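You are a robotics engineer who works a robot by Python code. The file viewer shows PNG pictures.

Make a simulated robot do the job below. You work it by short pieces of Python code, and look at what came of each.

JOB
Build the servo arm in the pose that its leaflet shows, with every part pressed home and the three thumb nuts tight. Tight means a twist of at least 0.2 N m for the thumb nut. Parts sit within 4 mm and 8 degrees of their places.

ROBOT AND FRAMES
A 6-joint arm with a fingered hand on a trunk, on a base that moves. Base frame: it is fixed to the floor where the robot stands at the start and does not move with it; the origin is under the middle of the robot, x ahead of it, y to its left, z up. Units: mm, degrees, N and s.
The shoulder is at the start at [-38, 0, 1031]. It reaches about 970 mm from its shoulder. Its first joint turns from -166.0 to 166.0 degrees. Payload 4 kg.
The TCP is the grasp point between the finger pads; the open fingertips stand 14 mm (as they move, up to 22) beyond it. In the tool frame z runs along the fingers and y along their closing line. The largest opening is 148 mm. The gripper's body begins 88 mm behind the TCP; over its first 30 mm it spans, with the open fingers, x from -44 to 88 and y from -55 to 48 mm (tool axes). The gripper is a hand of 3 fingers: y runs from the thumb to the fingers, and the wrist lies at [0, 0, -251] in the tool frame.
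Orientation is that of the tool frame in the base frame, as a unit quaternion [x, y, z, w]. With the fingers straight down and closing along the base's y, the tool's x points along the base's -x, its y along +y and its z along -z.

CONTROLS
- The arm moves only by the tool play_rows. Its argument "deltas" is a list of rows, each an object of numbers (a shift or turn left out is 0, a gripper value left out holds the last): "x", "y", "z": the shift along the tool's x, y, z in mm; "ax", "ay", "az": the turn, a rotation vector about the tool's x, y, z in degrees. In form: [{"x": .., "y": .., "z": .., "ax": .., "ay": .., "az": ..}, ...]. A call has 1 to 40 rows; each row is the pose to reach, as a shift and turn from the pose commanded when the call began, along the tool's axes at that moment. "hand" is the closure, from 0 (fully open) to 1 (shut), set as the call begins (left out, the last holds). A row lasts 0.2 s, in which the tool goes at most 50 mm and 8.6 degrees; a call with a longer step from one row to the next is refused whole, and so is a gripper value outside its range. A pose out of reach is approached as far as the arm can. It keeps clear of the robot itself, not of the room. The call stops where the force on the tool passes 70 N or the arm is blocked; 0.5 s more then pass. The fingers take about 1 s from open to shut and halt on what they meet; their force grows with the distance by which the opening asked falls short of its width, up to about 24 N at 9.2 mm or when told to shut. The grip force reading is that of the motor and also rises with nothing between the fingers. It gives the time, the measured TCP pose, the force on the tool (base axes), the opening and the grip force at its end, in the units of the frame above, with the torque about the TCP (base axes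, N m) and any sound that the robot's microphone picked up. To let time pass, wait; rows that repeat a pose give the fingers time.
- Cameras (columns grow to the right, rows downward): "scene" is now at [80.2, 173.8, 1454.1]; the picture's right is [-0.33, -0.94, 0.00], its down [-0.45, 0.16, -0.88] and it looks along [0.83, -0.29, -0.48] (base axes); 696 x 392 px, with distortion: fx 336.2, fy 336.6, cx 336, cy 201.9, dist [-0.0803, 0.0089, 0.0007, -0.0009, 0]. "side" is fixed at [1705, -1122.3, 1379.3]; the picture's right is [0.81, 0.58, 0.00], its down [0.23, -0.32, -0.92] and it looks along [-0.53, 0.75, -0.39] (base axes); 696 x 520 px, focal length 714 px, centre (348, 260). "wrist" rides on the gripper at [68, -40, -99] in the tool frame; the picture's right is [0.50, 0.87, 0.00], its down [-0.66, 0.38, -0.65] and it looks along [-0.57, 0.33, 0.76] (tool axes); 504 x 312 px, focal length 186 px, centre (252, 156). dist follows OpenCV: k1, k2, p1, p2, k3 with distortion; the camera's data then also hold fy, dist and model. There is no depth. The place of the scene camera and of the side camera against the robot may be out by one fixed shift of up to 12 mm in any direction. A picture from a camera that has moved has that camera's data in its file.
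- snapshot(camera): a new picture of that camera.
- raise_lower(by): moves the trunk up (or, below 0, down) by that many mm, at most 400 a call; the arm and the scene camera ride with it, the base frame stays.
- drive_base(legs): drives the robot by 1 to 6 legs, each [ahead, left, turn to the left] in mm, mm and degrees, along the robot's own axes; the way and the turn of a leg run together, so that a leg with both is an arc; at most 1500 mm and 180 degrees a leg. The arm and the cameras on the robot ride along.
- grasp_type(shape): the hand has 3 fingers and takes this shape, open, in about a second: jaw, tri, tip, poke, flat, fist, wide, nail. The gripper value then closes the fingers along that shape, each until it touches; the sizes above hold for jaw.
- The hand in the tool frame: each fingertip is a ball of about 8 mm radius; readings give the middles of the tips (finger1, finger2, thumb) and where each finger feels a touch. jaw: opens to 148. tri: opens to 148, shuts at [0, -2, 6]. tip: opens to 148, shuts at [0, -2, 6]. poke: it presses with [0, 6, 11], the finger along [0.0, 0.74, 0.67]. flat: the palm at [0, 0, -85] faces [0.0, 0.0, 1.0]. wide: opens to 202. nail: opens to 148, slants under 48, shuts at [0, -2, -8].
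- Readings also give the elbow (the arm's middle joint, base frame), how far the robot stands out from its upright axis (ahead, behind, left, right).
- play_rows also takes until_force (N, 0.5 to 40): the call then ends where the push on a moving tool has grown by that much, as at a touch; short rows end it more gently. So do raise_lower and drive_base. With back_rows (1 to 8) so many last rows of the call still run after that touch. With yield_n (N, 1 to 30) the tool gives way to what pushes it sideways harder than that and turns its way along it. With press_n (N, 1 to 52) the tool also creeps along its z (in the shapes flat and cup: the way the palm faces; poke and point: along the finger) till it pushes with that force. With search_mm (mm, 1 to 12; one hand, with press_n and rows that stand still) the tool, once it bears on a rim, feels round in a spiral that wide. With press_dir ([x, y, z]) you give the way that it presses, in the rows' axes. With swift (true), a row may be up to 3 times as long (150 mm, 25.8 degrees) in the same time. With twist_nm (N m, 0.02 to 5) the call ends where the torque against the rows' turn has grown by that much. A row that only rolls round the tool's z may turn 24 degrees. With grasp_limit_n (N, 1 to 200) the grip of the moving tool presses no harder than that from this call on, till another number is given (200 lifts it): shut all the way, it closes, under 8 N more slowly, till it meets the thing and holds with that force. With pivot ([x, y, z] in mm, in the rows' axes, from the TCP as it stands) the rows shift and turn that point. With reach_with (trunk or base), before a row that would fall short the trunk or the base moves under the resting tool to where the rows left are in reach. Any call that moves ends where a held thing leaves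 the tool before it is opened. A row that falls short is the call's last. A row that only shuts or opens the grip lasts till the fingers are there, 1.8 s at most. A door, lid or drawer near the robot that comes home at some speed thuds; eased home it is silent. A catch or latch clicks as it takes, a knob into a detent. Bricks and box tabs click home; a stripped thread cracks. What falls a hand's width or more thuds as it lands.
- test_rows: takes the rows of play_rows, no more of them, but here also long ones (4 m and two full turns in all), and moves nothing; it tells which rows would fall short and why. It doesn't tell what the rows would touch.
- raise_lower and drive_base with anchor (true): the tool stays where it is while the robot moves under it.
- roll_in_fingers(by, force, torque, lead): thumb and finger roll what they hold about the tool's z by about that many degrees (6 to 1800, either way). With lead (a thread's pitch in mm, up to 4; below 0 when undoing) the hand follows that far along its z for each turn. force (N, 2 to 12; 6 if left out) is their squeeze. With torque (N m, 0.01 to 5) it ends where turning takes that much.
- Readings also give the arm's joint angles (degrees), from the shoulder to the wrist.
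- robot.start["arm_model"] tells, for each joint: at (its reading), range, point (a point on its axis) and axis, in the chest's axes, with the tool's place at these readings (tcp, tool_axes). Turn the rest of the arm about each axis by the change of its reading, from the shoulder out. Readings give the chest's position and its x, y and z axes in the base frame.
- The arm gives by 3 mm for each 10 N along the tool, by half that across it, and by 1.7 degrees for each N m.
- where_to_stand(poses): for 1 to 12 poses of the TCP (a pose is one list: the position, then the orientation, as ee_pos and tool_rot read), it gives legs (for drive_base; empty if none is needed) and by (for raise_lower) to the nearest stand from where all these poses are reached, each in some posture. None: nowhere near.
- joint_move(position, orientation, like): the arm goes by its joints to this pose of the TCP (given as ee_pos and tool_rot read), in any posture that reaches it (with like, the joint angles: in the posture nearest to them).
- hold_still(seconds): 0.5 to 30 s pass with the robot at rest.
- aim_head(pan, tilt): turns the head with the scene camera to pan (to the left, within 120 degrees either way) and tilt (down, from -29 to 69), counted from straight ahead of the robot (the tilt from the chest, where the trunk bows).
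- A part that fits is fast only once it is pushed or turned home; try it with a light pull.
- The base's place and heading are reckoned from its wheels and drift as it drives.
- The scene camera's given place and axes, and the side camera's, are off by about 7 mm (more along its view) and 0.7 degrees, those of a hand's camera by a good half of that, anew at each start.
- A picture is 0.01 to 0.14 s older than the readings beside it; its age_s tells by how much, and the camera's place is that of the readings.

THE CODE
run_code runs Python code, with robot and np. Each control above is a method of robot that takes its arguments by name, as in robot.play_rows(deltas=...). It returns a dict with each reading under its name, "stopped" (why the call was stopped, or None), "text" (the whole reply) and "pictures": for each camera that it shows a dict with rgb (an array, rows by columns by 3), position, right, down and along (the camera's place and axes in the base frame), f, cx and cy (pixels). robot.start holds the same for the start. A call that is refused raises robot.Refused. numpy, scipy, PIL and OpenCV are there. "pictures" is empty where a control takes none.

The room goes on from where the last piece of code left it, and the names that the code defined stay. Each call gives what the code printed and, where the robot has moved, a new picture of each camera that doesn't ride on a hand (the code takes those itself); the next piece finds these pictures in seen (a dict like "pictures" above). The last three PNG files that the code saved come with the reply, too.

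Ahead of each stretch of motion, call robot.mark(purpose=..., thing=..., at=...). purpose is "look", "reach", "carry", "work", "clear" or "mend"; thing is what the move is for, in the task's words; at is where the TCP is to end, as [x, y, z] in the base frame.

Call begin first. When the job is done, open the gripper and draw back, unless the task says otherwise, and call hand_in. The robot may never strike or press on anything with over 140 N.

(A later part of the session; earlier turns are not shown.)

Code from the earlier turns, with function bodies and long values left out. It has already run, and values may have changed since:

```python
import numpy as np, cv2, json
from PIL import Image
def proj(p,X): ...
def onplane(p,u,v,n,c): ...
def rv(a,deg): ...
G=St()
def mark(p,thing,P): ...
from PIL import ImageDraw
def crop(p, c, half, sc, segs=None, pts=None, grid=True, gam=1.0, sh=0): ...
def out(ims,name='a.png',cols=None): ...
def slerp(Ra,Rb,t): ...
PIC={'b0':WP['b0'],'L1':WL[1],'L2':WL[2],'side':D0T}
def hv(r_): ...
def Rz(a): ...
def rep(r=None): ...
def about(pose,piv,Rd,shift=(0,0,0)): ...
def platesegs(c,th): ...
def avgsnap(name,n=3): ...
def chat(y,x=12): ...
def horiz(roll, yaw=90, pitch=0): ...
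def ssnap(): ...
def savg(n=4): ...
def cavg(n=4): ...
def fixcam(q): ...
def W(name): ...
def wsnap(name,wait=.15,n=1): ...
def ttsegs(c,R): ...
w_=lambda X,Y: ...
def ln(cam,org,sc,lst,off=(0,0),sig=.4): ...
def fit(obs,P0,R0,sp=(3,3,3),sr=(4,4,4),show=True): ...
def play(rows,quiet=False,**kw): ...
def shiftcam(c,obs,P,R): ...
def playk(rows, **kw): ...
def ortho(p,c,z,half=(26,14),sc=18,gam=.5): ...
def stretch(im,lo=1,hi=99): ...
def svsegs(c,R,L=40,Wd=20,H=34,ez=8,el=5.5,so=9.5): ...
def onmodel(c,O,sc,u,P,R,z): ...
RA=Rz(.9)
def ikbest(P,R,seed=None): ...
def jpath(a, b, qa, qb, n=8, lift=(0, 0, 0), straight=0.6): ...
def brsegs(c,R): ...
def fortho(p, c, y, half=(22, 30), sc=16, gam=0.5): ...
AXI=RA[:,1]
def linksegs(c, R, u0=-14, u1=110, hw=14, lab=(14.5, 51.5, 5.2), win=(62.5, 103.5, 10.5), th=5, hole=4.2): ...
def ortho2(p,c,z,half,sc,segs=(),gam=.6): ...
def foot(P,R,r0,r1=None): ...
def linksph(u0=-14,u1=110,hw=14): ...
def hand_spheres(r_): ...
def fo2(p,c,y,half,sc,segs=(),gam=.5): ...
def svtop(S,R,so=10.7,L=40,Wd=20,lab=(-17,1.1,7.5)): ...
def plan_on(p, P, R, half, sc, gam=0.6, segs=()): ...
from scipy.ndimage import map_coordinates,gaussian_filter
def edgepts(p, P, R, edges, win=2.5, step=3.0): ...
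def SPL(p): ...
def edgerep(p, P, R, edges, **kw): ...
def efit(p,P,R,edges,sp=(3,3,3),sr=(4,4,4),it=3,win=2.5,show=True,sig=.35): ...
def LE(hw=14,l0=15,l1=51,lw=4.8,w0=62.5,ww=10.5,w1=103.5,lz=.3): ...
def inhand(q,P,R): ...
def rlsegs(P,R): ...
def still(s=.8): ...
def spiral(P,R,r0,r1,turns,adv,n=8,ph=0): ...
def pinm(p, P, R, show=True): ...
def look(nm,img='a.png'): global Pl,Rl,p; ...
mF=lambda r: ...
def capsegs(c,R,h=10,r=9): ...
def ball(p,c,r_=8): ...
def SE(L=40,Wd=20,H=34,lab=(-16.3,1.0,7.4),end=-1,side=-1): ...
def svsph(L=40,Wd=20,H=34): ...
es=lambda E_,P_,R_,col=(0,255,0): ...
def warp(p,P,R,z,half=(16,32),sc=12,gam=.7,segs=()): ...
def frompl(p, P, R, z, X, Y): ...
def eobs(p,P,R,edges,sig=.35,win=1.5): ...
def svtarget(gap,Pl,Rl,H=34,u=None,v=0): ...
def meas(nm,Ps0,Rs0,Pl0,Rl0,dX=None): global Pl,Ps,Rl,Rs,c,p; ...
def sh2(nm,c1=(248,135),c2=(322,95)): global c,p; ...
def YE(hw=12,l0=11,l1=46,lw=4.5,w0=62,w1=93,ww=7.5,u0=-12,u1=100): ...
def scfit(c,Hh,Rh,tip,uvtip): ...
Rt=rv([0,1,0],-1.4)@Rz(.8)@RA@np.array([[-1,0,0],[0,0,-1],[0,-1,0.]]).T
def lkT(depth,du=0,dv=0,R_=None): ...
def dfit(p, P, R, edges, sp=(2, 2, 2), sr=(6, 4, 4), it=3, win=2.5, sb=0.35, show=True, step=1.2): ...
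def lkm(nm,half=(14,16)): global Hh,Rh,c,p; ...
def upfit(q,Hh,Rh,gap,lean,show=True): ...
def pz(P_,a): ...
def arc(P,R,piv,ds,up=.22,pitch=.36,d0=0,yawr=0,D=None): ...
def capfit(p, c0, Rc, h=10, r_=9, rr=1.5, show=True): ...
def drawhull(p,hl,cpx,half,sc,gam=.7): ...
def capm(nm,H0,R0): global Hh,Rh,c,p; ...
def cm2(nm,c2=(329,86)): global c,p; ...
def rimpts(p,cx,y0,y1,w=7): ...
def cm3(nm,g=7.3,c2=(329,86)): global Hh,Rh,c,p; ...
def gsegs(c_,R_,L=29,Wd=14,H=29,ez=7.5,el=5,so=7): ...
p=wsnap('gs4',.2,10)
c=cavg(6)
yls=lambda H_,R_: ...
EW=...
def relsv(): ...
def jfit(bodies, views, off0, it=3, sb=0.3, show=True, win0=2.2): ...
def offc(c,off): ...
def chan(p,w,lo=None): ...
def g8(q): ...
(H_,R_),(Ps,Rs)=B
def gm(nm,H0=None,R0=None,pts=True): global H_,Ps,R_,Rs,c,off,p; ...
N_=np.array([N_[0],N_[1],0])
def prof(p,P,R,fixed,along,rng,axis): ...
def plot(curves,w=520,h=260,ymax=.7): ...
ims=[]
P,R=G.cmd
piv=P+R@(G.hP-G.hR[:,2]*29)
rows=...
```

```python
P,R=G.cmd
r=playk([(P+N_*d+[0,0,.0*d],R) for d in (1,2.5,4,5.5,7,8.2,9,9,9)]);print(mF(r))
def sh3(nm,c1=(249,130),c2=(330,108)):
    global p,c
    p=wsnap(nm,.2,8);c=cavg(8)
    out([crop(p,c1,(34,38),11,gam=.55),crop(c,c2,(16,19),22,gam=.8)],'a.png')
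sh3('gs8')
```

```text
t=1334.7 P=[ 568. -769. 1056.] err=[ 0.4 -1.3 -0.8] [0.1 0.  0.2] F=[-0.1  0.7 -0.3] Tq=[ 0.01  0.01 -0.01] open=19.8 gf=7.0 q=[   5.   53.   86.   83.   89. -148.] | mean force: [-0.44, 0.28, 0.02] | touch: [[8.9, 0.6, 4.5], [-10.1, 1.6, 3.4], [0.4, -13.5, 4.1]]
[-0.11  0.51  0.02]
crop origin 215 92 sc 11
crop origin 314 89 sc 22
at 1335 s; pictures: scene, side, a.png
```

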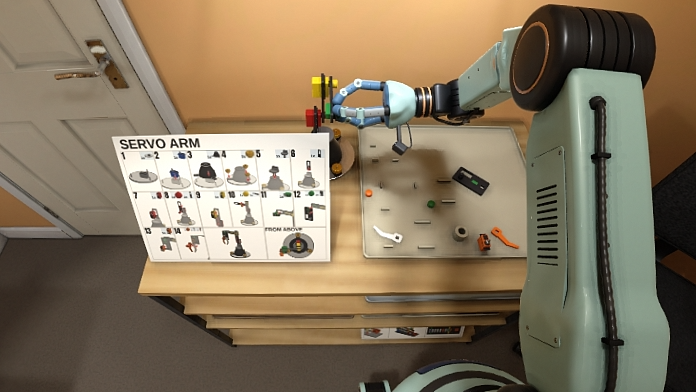

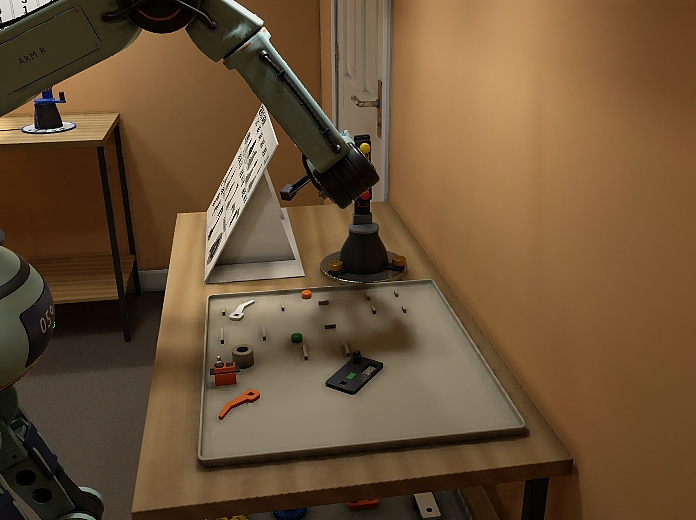

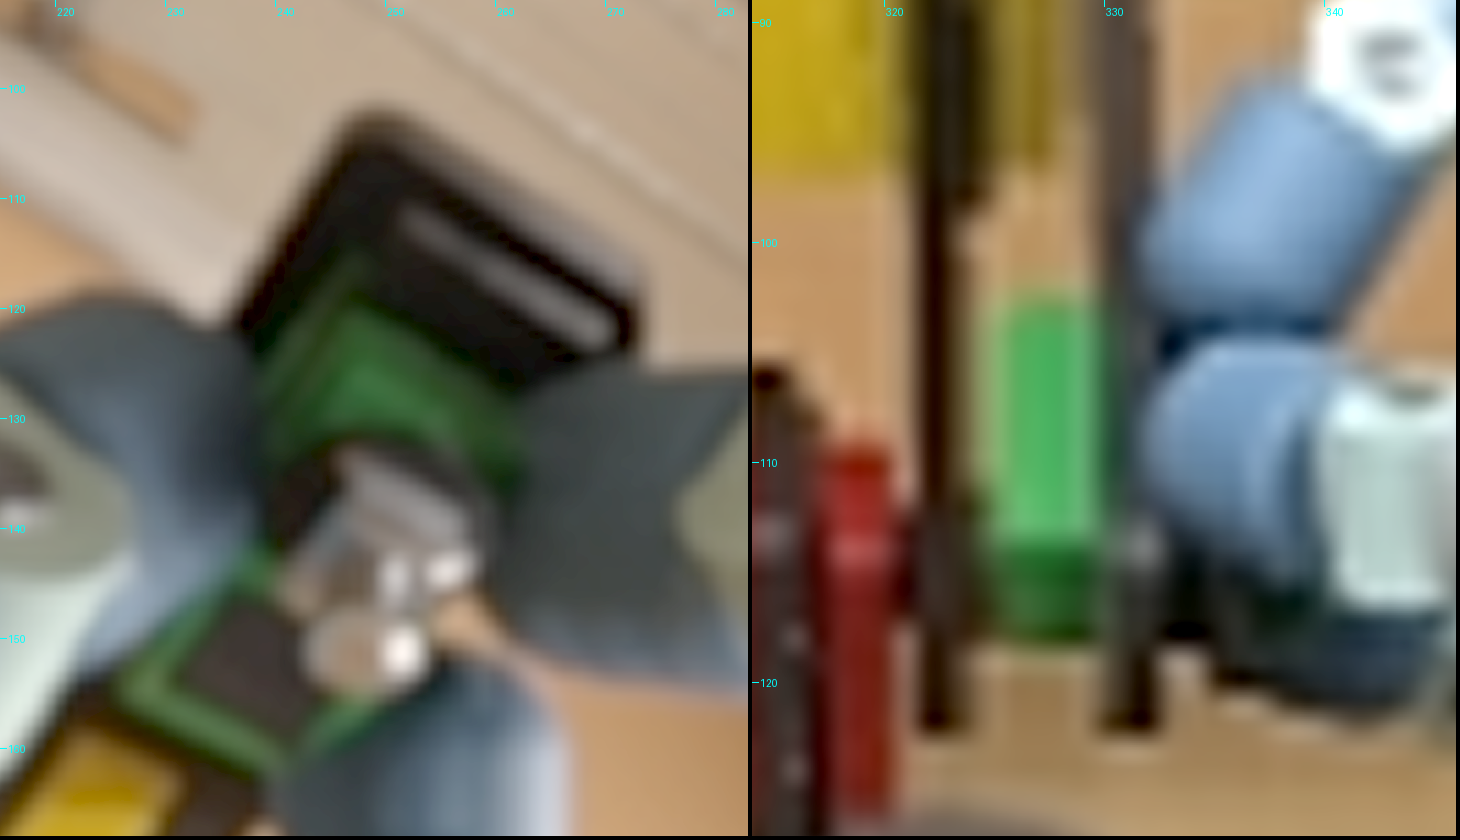

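```python
P,R=G.cmd;Z=N_
SV=(Ps+N_*9,Rs)
pin=P+R@(G.hP+G.hR@[6.8,0,14.5]);print(pin)
Rp=rv([1,0,0],-3)@RA@horiz(0)
Pp=pin-N_*24+[0,0,-1.0]
print(Pp-P)
rows=[(P-Z*1,R),(P-Z*1.8,R),(P-Z*1.8,R)]+[(P+(Pp-P)*t*np.array([t,1,t]),slerp(R,Rp,t)) for t in (.15,.4,.7,.92,1)]
r=playk(rows,hand=hv(27),grasp_limit_n=200);print(r['fingertips'])
sh3('gs9',(249,125),(336,108))
```

```text
[ 561.92 -780.91 1049.75]
[ -5.52 -37.26  -8.06]
t=1336.8 P=[ 562.  -805.9 1048.9] err=[ 0.  -1.   0.2] [ 0.  -0.   0.1] F=[-0.2 -0.1 -0.1] Tq=[ 0.01 -0.   -0.01] open=38.0 gf=0.1 q=[   8.   55.   84.   80.   94. -145.]
[[23.1, 13.6, 6.5], [-22.9, 12.9, 5.9], [-0.8, -27.5, 6.3]]
crop origin 215 87 sc 11
crop origin 320 89 sc 22
at 1337 s; pictures: scene, side, a.png
```

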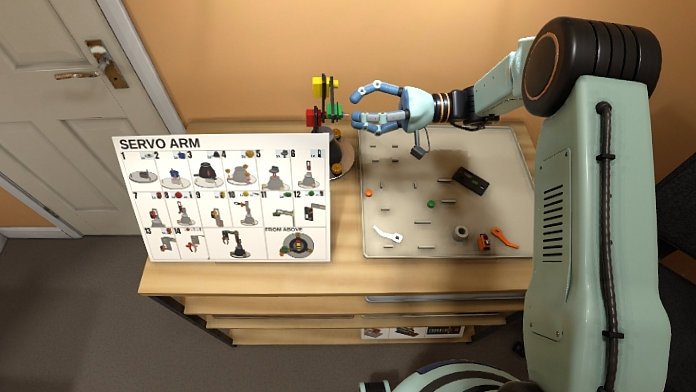

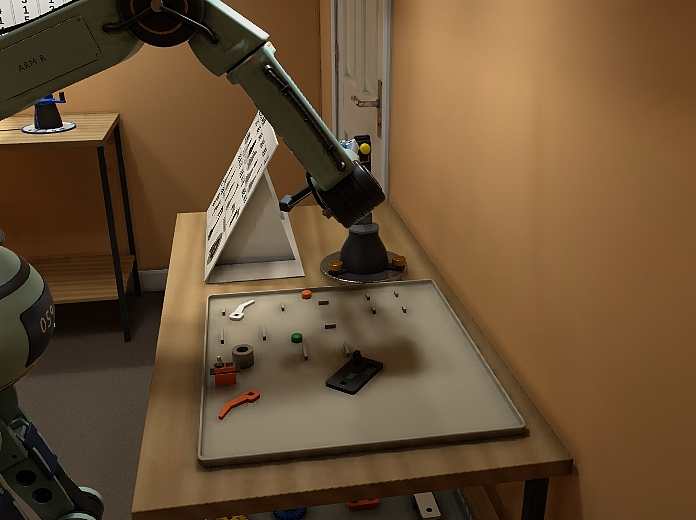

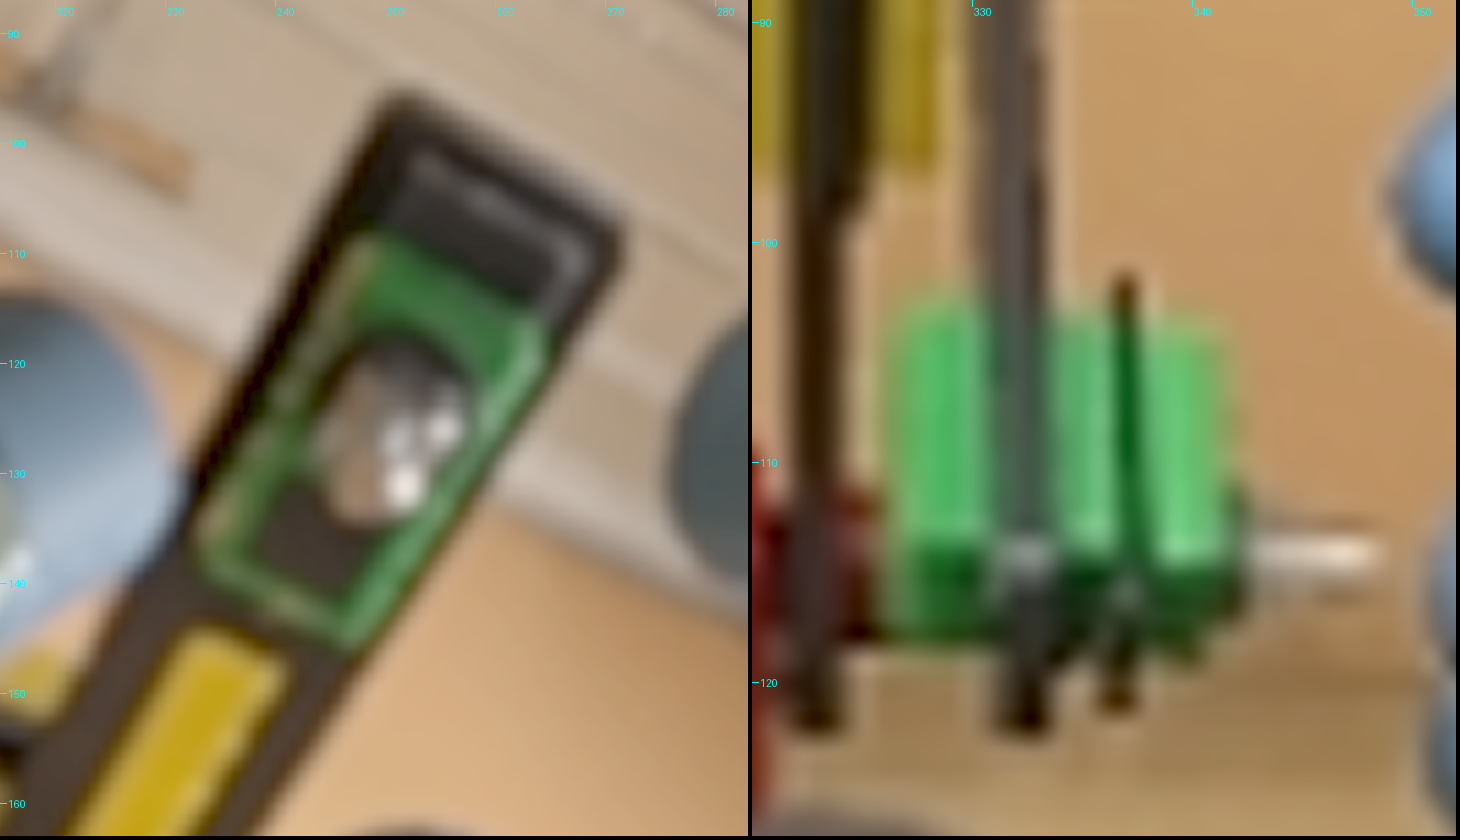

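```python
H_,R_=efit(p,np.array([647.6,-755.3,1052.6]),rv([0,1,0],-1.8)@Rz(-1)@Rt,[EW[0],EW[2],((60,-12.3,0),(98,-12.3,0),'s-'),((35,3.95,.6),(47,3.95,.6),'lab+'),((35,-3.95,.6),(47,-3.95,.6),'lab-'),((49.2,-2.8,.6),(49.2,2.8,.6),'lab1')],sp=(3,1.5,3),sr=(.5,1,.5),win=3.5,it=4)
pin=onplane(p,248.3,131.3,R_[:,2],R_[:,2]@H_+29.3);print(pin.round(1),'in link',(R_.T@(pin-H_)).round(1),'in tool',(G.R.T@(pin-G.P)).round(1))
P,R=G.cmd;d_=G.R.T@(pin-G.P)
P1=P+R@[d_[0],d_[1]+.3,-2]
r=playk([(P1,R)]*2,hand=hv(8.6),grasp_limit_n=5);print(r['fingertips'])
sh3('gs10',(249,135),(340,108))
```

```text
efit P [ 648.3  -755.23 1052.19] d [ 0.7   0.07 -0.41  0.1   0.13 -0.27] +- [0.3  0.73 0.31 0.51 0.22 0.51] rms 0.16 39
[ 561.9 -785.2 1043.5] in link [87.   4.  29.3] in tool [-0.2 -4.3 21. ]
t=1337.7 P=[ 562.2 -807.6 1044.6] err=[-0.  -0.5 -0.3] [ 0.  -0.   0.1] F=[ 0.8 -0.4  0.8] Tq=[-0.04 -0.01  0.02] open=17.2 gf=0.0 q=[   9.   56.   84.   80.   94. -145.]
[[14.7, 8.0, 6.2], [-15.5, 9.5, 5.6], [0.9, -15.0, 5.7]]
crop origin 215 97 sc 11
crop origin 324 89 sc 22
at 1338 s; pictures: scene, side, a.png
```

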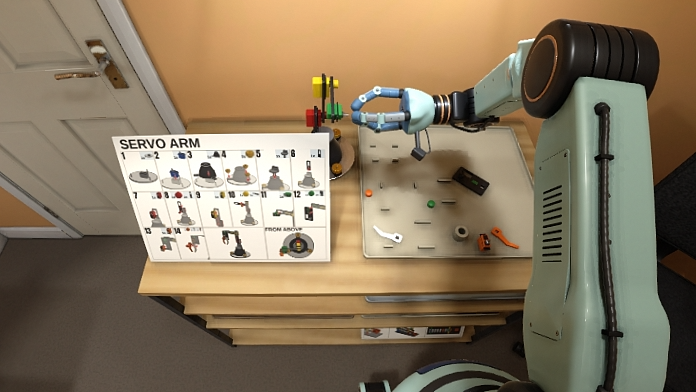

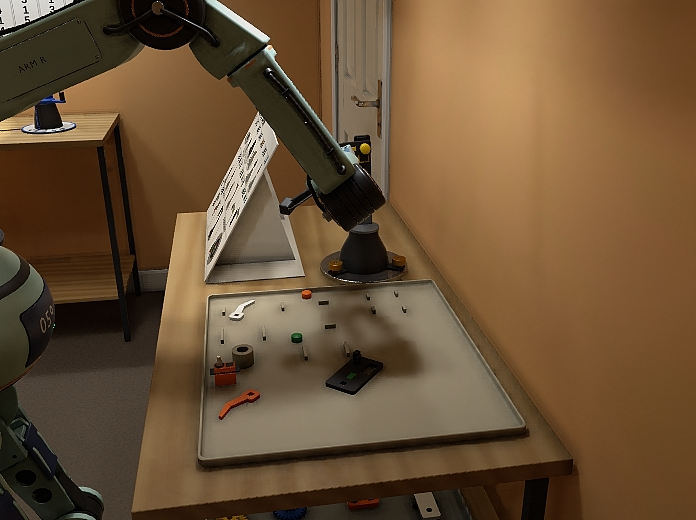

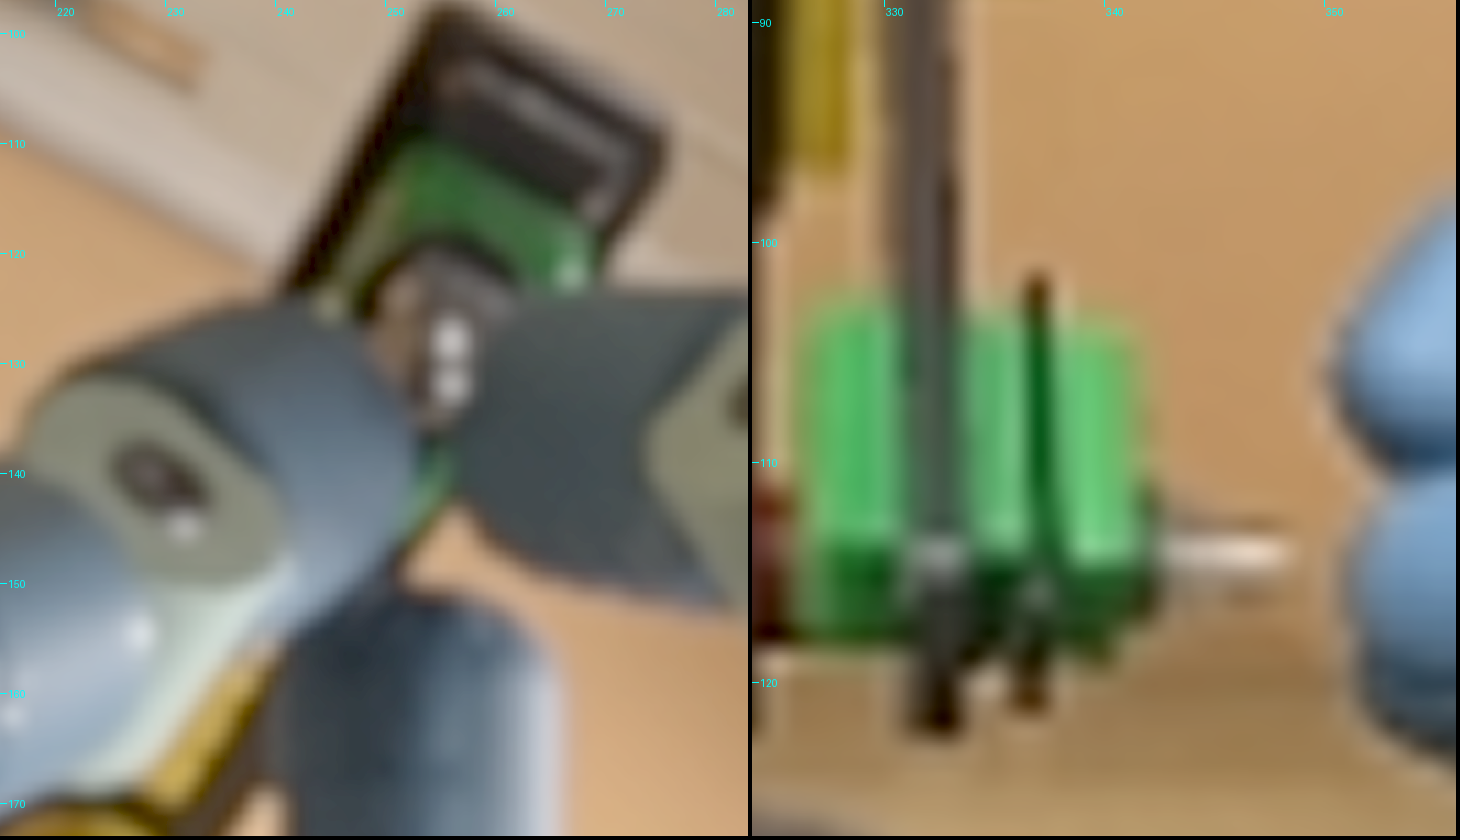

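```python
P,R=G.cmd
path=[(3,0),(6,0),(9,0),(11,.2),(13,.8),(15,2),(17,3.2),(19,4.2),(21,5),(23,5.7),(25,6.3),(25,6.3),(25,6.3),(25,6.3)]
r=playk([(P+N_*d+[0,0,z],R) for d,z in path]);print(mF(r),r['fingertips'])
sh3('gs11',(249,135),(331,108))
```

```text
t=1341.0 P=[ 562.3 -783.  1051.8] err=[ 0.2 -0.9  0.6] [ 0.  -0.   0.1] F=[0.4 0.6 1. ] Tq=[ 0.01 -0.01 -0.01] open=0.2 gf=2.8 q=[   6.   55.   85.   82.   93. -145.] | mean force: [0.53, -0.28, -0.44]
[ 0.17 -0.57 -0.44] [[5.1, 3.9, 7.8], [-7.8, 4.8, 7.7], [-0.7, -4.5, 7.6]]
crop origin 215 97 sc 11
crop origin 315 89 sc 22
at 1341 s; pictures: scene, side, a.png
```

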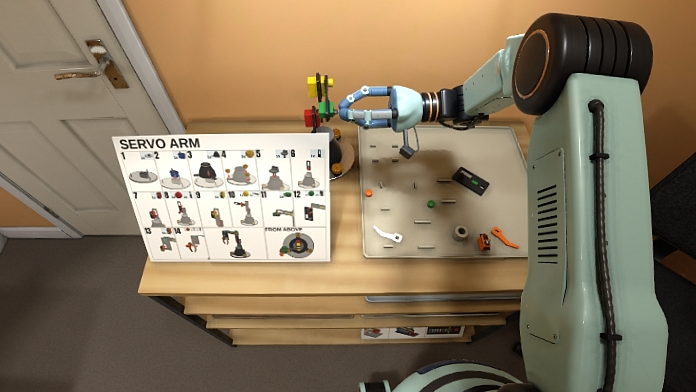

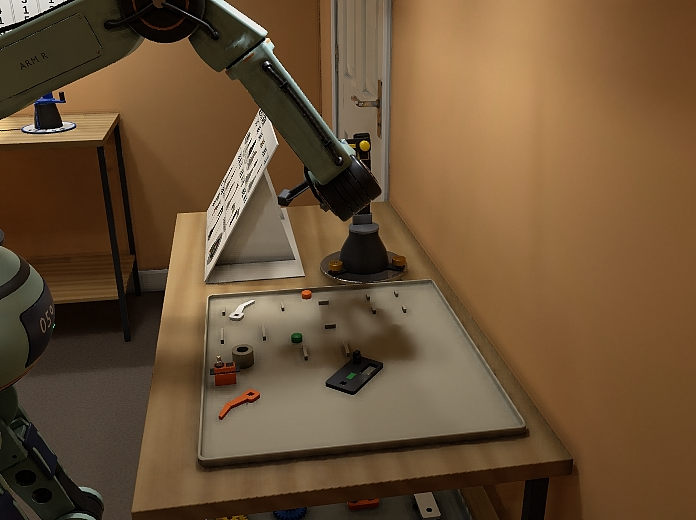

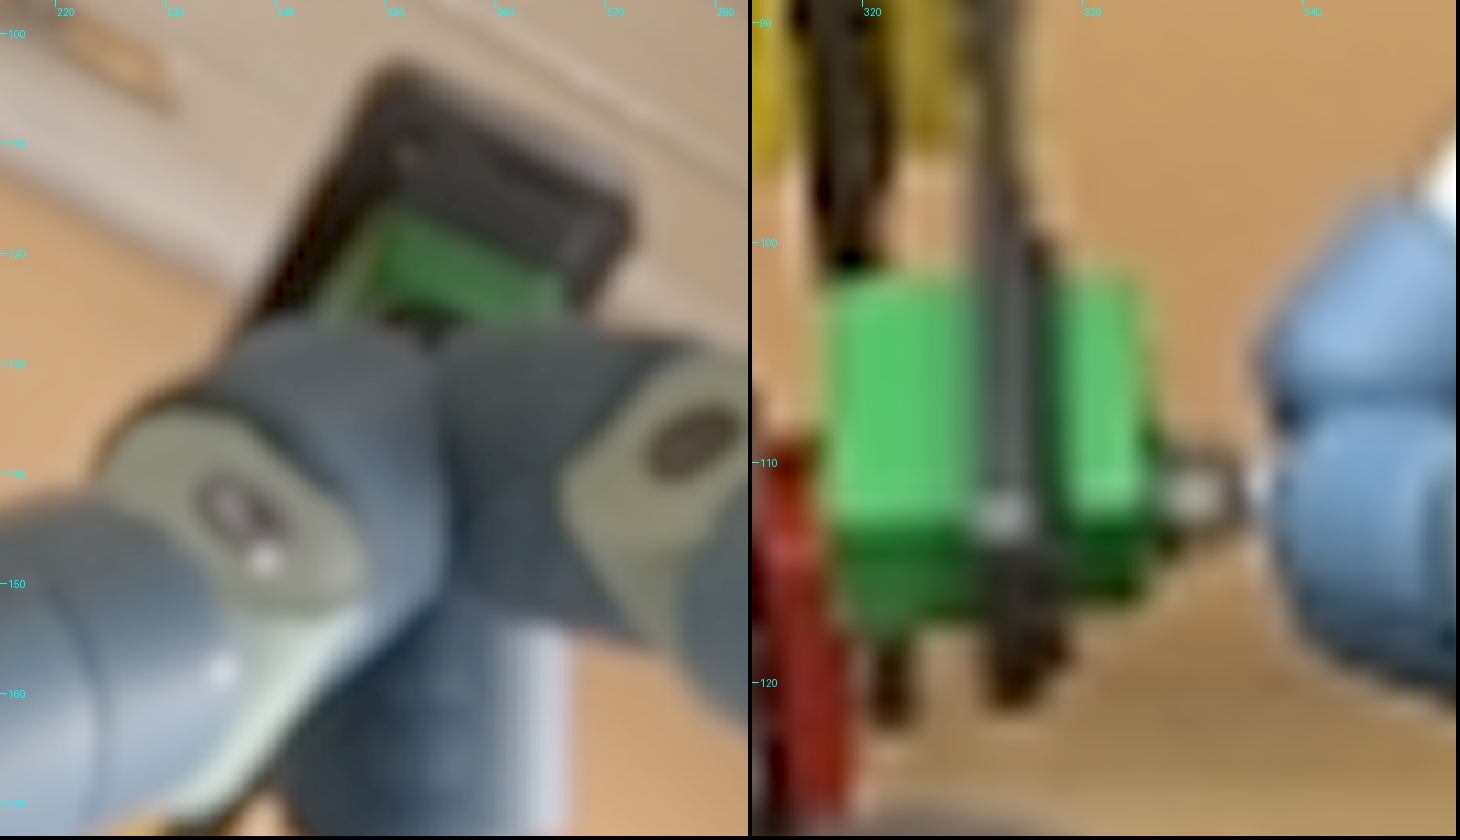

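```python
P,R=G.cmd
D_=N_+np.array([-.15,0,.08])
r=playk([(P+D_*d,R) for d in (1,2,3,4,5,6,6,6,6,6)]);print(mF(r),r['fingertips'])
sh3('gs12',(249,135),(328,108))
```

```text
t=1343.1 P=[ 561.3 -777.9 1051.8] err=[ 0.  -1.8  0.1] [ 0.  -0.   0.1] F=[-0.  -2.4 -0.2] Tq=[ 0.02  0.02 -0.03] open=0.2 gf=4.7 q=[   6.   54.   85.   82.   92. -145.] | mean force: [1.79, -2.34, 0.95]
[-0.4  -2.92  0.95] [[3.9, 4.1, 7.3], [-5.2, 4.3, 3.9], [-0.2, -2.6, 6.2]]
crop origin 215 97 sc 11
crop origin 312 89 sc 22
at 1343 s; pictures: scene, side, a.png
```

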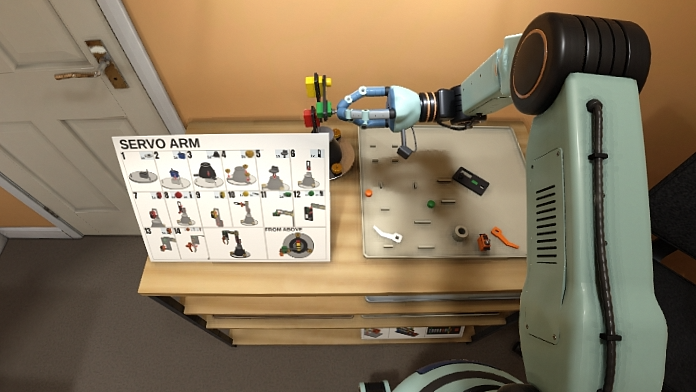

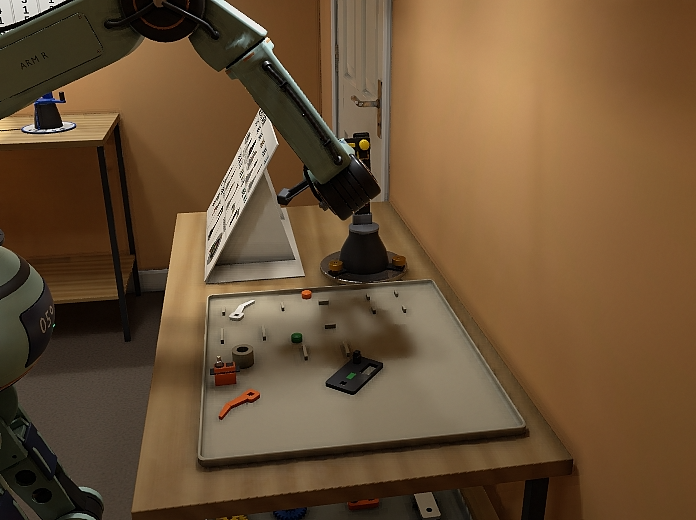

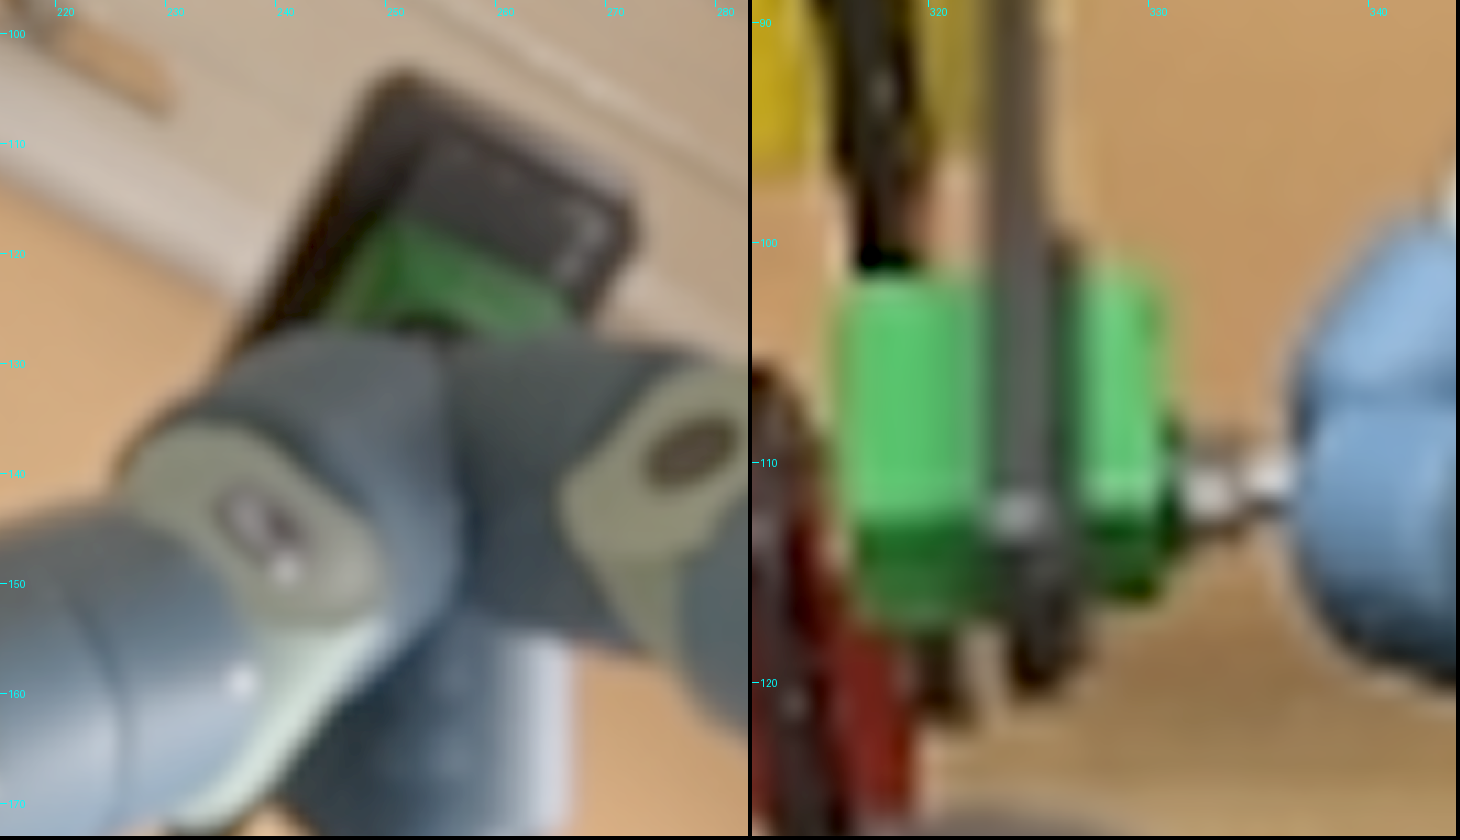

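```python
s0=savg(4);P,R=G.cmd
r=playk([(P+N_*d+np.array([-.25*d,0,z]),R) for d,z in ((.6,.3),(1.3,.45),(2,.55))+((2.2,.6),)*5]);print(mF(r),r['fingertips'])
sh3('gs13',(249,135),(327,108))
s=savg(4);out([crop(s0,(364,255),(50,35),7,gam=.7),crop(s,(364,255),(50,35),7,gam=.7)],'b.png')
```

```text
t=1344.8 P=[ 560.4 -775.4 1052.9] err=[-0.3 -1.5  0.6] [ 0.  -0.   0.1] F=[ 0.5 -3.3  0.8] Tq=[0.04 0.02 0.01] open=0.2 gf=4.6 q=[   6.   54.   86.   82.   92. -145.] | mean force: [2.62, -2.78, 0.48] | heard: snap
[-0.13 -3.82  0.48] [[3.9, 4.1, 7.3], [-5.2, 4.3, 3.9], [0.2, -3.5, 7.1]]
crop origin 215 97 sc 11
crop origin 311 89 sc 22
crop origin 314 220 sc 7
crop origin 314 220 sc 7
at 1345 s; pictures: scene, side, a.png, b.png
```

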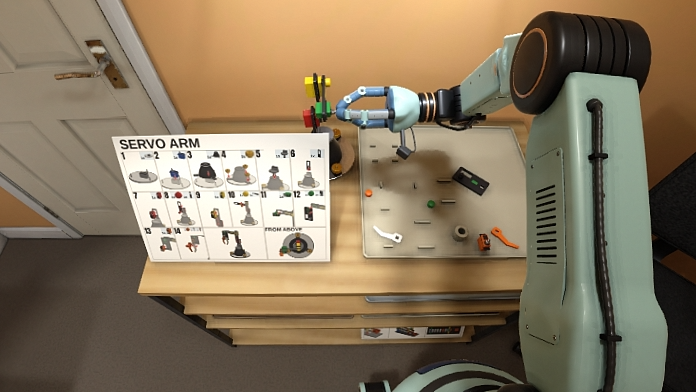

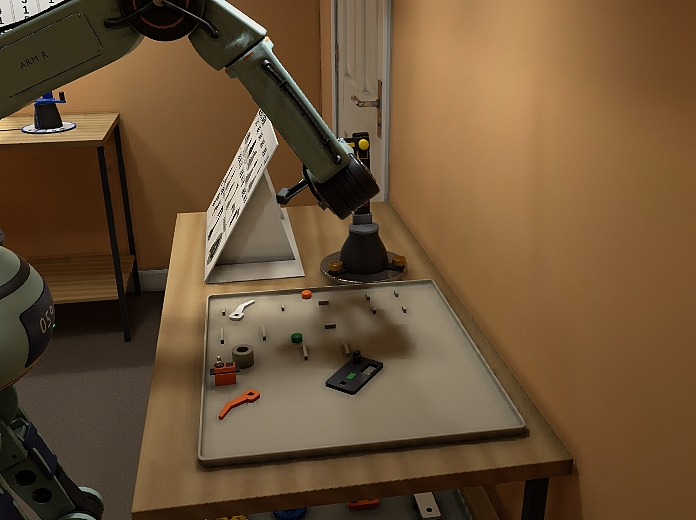

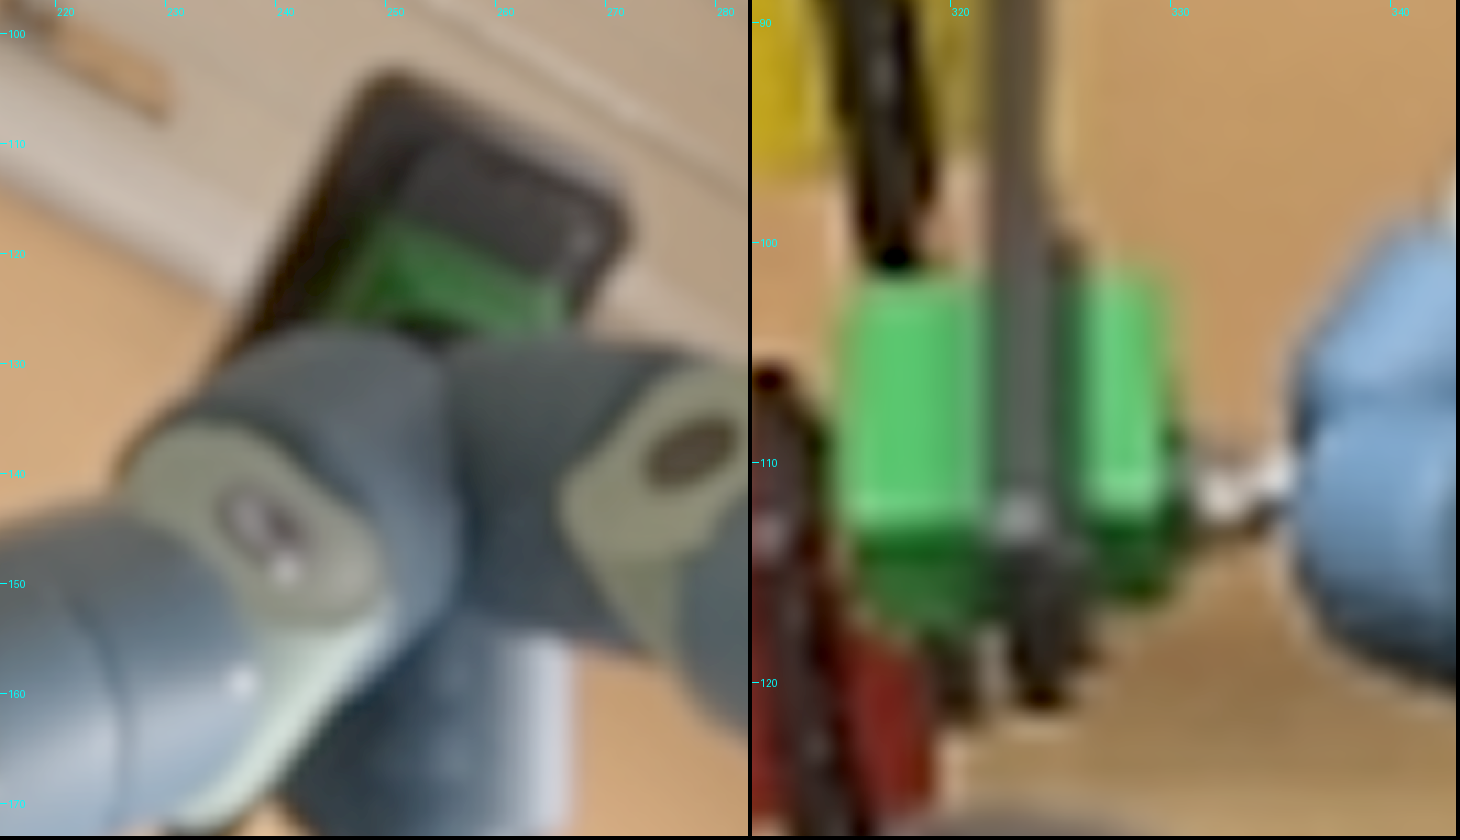

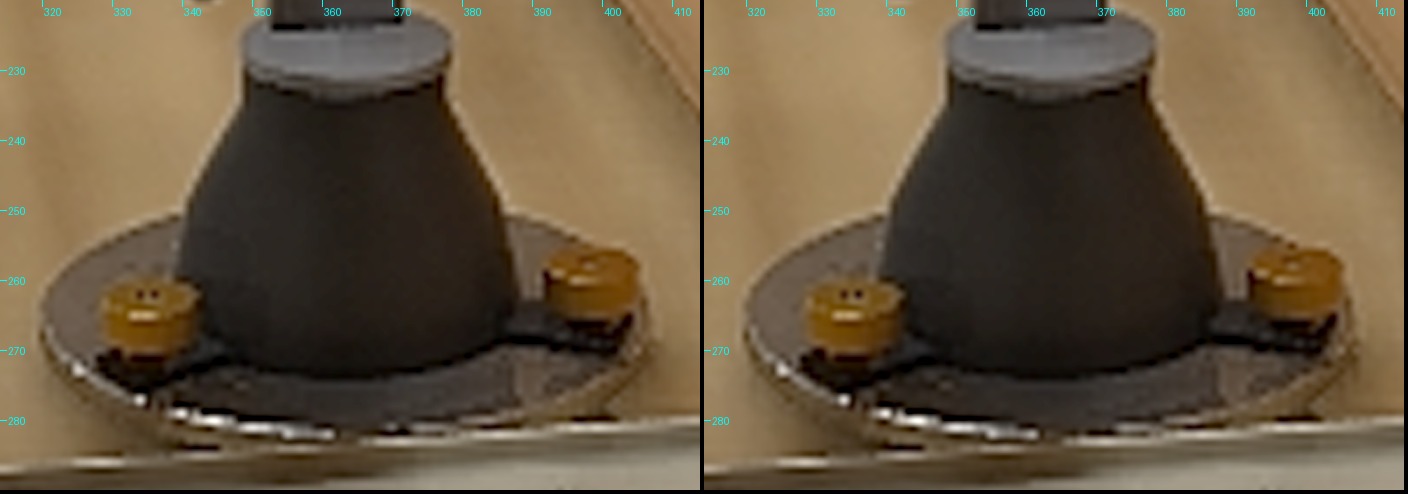

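```python
import inspect
P0,R0=G.cmd
end=P0-AXI*50+np.array([1.5,0,-4])
mark('clear','green servo',end)
rows=[(P0-AXI*d+np.array([1.5*min(d,22)/22,0,-4*min(d,22)/22]),slerp(R0,RA@horiz(0),min(d,22)/22)) for d in (2,4.5,7,10,13,16,19,22,26,32,40,50)]
r=playk(rows)
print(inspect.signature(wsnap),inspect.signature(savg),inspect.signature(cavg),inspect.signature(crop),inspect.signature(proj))
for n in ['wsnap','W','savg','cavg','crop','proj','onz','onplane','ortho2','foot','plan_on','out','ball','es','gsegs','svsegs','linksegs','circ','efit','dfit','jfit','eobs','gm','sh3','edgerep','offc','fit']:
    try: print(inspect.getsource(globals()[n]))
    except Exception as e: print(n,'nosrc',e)
```

```text
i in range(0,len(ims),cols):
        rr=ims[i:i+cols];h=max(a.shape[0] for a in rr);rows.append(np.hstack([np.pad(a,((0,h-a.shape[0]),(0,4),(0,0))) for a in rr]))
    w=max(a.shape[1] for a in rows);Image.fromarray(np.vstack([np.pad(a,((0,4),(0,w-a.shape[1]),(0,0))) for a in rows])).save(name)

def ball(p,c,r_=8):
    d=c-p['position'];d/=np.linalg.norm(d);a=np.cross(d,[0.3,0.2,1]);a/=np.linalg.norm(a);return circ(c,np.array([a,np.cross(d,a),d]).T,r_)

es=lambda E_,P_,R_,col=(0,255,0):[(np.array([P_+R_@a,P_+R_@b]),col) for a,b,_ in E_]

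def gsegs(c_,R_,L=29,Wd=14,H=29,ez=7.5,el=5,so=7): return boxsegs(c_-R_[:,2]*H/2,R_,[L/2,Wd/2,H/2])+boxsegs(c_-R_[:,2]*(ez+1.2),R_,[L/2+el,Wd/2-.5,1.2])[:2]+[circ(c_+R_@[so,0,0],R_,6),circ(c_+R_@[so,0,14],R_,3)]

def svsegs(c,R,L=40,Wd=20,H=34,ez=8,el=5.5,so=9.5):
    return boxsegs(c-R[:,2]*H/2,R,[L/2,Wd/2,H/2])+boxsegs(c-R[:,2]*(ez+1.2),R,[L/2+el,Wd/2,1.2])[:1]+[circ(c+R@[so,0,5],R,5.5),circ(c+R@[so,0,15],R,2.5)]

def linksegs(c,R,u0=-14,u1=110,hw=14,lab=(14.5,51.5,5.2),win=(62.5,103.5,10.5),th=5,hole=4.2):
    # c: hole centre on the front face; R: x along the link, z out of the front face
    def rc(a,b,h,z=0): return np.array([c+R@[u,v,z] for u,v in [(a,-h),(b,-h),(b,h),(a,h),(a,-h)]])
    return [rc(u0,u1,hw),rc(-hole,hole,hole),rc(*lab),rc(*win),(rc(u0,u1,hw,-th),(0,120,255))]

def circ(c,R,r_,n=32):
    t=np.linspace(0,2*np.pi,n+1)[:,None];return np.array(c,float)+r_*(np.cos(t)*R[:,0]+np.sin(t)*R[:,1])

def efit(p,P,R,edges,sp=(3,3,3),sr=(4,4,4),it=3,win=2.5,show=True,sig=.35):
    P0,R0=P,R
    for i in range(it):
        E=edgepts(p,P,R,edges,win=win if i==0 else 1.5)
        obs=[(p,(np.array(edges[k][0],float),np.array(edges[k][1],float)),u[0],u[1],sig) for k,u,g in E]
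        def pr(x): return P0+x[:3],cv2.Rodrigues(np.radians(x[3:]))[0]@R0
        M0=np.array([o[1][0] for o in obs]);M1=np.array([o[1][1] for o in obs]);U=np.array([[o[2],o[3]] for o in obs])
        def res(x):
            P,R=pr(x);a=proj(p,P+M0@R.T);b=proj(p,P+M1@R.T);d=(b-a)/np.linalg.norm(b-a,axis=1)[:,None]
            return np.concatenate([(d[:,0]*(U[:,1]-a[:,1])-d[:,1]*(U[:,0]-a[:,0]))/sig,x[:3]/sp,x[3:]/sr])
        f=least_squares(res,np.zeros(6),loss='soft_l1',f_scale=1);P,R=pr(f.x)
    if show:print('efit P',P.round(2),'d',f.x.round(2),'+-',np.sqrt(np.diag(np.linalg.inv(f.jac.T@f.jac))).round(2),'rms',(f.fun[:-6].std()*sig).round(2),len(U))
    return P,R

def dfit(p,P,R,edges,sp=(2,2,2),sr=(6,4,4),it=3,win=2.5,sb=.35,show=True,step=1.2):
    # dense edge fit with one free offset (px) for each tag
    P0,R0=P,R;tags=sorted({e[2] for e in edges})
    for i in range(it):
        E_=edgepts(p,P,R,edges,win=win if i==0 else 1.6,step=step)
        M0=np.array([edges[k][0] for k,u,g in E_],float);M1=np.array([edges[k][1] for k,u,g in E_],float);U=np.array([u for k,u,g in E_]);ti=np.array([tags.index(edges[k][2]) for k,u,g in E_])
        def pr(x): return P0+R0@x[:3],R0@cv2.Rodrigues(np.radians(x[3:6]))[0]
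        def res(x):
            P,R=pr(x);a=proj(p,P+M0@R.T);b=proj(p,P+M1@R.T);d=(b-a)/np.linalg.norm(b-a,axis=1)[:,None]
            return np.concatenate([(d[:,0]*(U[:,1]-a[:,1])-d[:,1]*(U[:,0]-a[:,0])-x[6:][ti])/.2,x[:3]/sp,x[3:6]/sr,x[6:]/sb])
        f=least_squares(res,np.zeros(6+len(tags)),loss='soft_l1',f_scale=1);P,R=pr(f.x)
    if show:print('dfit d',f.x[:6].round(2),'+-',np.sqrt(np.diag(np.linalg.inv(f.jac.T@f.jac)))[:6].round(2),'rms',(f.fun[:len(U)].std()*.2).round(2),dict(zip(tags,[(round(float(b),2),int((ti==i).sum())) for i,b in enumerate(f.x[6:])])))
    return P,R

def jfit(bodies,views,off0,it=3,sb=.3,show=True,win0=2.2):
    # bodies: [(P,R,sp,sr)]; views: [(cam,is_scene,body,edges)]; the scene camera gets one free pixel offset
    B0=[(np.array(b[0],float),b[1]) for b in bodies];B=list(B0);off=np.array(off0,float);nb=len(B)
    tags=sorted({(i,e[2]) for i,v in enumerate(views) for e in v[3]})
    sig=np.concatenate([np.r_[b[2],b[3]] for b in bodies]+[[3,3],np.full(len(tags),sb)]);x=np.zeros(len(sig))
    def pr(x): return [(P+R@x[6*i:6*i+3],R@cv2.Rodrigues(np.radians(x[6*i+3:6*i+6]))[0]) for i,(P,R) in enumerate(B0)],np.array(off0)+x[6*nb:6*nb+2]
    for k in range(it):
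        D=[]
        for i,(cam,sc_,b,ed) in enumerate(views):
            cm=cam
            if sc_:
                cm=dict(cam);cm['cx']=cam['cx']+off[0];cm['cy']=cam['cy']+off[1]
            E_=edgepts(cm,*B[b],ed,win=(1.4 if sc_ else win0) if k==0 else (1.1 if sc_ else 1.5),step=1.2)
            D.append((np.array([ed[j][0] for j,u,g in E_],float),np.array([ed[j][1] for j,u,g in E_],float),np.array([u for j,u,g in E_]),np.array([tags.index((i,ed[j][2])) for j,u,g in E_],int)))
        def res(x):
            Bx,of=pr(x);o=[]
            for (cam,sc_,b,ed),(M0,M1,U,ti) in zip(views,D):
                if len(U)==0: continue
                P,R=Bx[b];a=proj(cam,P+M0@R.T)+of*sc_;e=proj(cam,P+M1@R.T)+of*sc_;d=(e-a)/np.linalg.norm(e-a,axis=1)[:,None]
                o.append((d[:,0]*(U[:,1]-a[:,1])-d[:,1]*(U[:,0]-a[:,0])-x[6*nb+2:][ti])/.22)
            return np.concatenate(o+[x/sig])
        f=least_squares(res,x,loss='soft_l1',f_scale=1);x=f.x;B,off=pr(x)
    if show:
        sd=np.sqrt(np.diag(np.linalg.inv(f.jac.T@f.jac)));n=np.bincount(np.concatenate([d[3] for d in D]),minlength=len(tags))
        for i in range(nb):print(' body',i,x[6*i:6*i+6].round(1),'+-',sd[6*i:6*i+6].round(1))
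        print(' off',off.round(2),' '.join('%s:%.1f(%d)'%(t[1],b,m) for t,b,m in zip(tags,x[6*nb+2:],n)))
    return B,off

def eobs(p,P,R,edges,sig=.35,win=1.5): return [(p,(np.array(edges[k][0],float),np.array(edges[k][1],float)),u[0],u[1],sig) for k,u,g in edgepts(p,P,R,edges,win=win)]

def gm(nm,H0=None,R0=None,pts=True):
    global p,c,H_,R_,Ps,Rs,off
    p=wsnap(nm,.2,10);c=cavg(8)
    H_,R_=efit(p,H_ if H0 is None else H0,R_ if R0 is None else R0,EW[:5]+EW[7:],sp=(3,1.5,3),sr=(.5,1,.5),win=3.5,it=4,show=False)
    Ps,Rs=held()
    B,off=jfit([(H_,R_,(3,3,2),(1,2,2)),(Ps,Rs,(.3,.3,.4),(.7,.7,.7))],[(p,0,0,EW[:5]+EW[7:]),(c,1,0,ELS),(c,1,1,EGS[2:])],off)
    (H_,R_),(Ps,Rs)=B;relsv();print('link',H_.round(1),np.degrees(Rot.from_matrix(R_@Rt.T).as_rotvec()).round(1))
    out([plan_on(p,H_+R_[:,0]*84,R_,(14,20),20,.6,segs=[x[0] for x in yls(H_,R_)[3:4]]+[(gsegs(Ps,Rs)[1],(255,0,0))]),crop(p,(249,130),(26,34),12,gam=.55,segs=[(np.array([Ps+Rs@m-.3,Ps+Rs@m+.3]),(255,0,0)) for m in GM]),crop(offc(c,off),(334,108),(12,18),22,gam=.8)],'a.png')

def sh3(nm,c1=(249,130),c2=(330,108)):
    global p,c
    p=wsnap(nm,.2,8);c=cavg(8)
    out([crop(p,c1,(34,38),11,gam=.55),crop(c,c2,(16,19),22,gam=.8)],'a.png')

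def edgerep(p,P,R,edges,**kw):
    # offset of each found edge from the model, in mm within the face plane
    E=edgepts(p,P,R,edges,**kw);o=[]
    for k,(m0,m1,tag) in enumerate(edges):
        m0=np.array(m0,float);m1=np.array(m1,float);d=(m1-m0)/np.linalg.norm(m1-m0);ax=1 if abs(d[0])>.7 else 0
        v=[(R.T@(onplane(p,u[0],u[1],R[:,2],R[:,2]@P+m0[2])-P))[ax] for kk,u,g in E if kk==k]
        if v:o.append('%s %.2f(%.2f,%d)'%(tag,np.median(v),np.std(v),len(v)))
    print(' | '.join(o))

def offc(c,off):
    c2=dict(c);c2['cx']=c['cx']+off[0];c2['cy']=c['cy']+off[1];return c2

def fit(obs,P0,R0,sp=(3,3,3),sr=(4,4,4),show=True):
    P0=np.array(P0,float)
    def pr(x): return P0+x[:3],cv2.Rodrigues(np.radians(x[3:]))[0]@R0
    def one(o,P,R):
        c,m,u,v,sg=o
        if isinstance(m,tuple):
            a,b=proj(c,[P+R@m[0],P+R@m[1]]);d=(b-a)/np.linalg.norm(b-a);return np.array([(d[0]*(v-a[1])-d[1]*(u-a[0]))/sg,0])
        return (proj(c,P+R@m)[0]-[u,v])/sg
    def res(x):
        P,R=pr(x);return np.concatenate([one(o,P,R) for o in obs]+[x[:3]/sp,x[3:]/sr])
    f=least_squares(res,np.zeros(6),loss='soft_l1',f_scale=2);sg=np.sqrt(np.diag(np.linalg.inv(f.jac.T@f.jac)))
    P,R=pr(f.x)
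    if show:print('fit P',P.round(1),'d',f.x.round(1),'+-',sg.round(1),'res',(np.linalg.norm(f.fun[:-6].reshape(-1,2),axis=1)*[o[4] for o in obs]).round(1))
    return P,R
at 1348 s; pictures: scene, side
```

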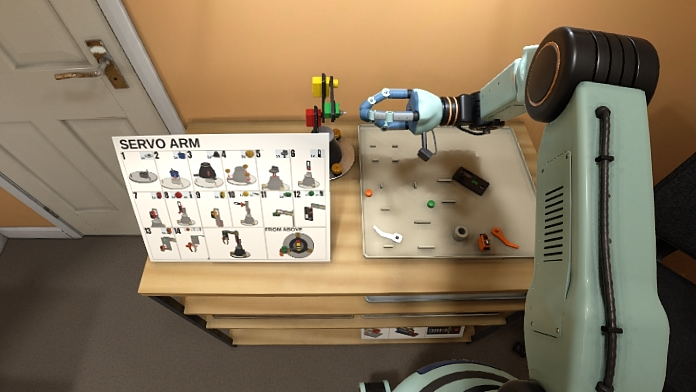

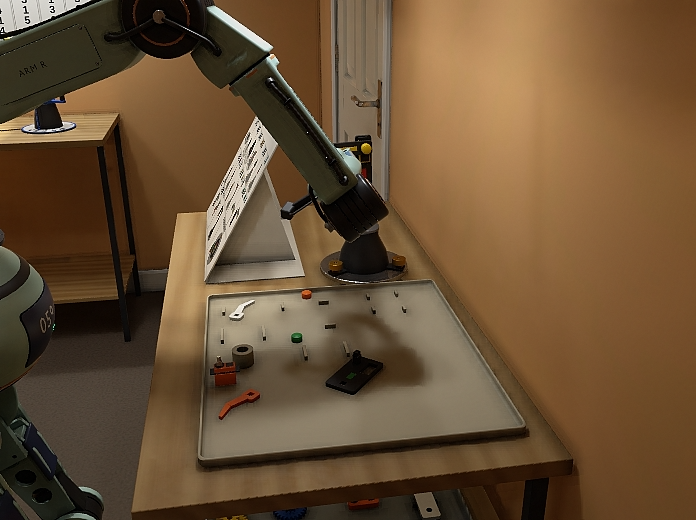

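```python
rep()
p=wsnap('g_rest',.2,10);c=cavg(8)
print(list(PIC.keys())[-12:], type(PIC['L1']))
Image.fromarray(p['rgb'].astype(np.uint8)).resize((1512,936),Image.BICUBIC).save('a.png')
Image.fromarray(PIC['L1']['rgb'].astype(np.uint8)).resize((1512,936),Image.BICUBIC).save('b.png')
Image.fromarray(PIC['L2']['rgb'].astype(np.uint8)).resize((1512,936),Image.BICUBIC).save('c.png')
```

```text
t=1347.6 P=[ 561.2 -824.4 1049.4] err=[-1.8 -0.5  1.1] [ 0.1 -0.   0.3] F=[ 0.2 -0.4  0.3] Tq=[-0.01  0.01 -0.01] open=0.2 gf=5.2 q=[  10.   58.   82.   81.   98. -145.]
['gs3', 'gs4', 'gs5', 'gs6', 'gs7', 'gs8', 'gs9', 'gs10', 'gs11', 'gs12', 'gs13', 'g_rest'] <class 'dict'>
at 1348 s; pictures: a.png, b.png, c.png
```

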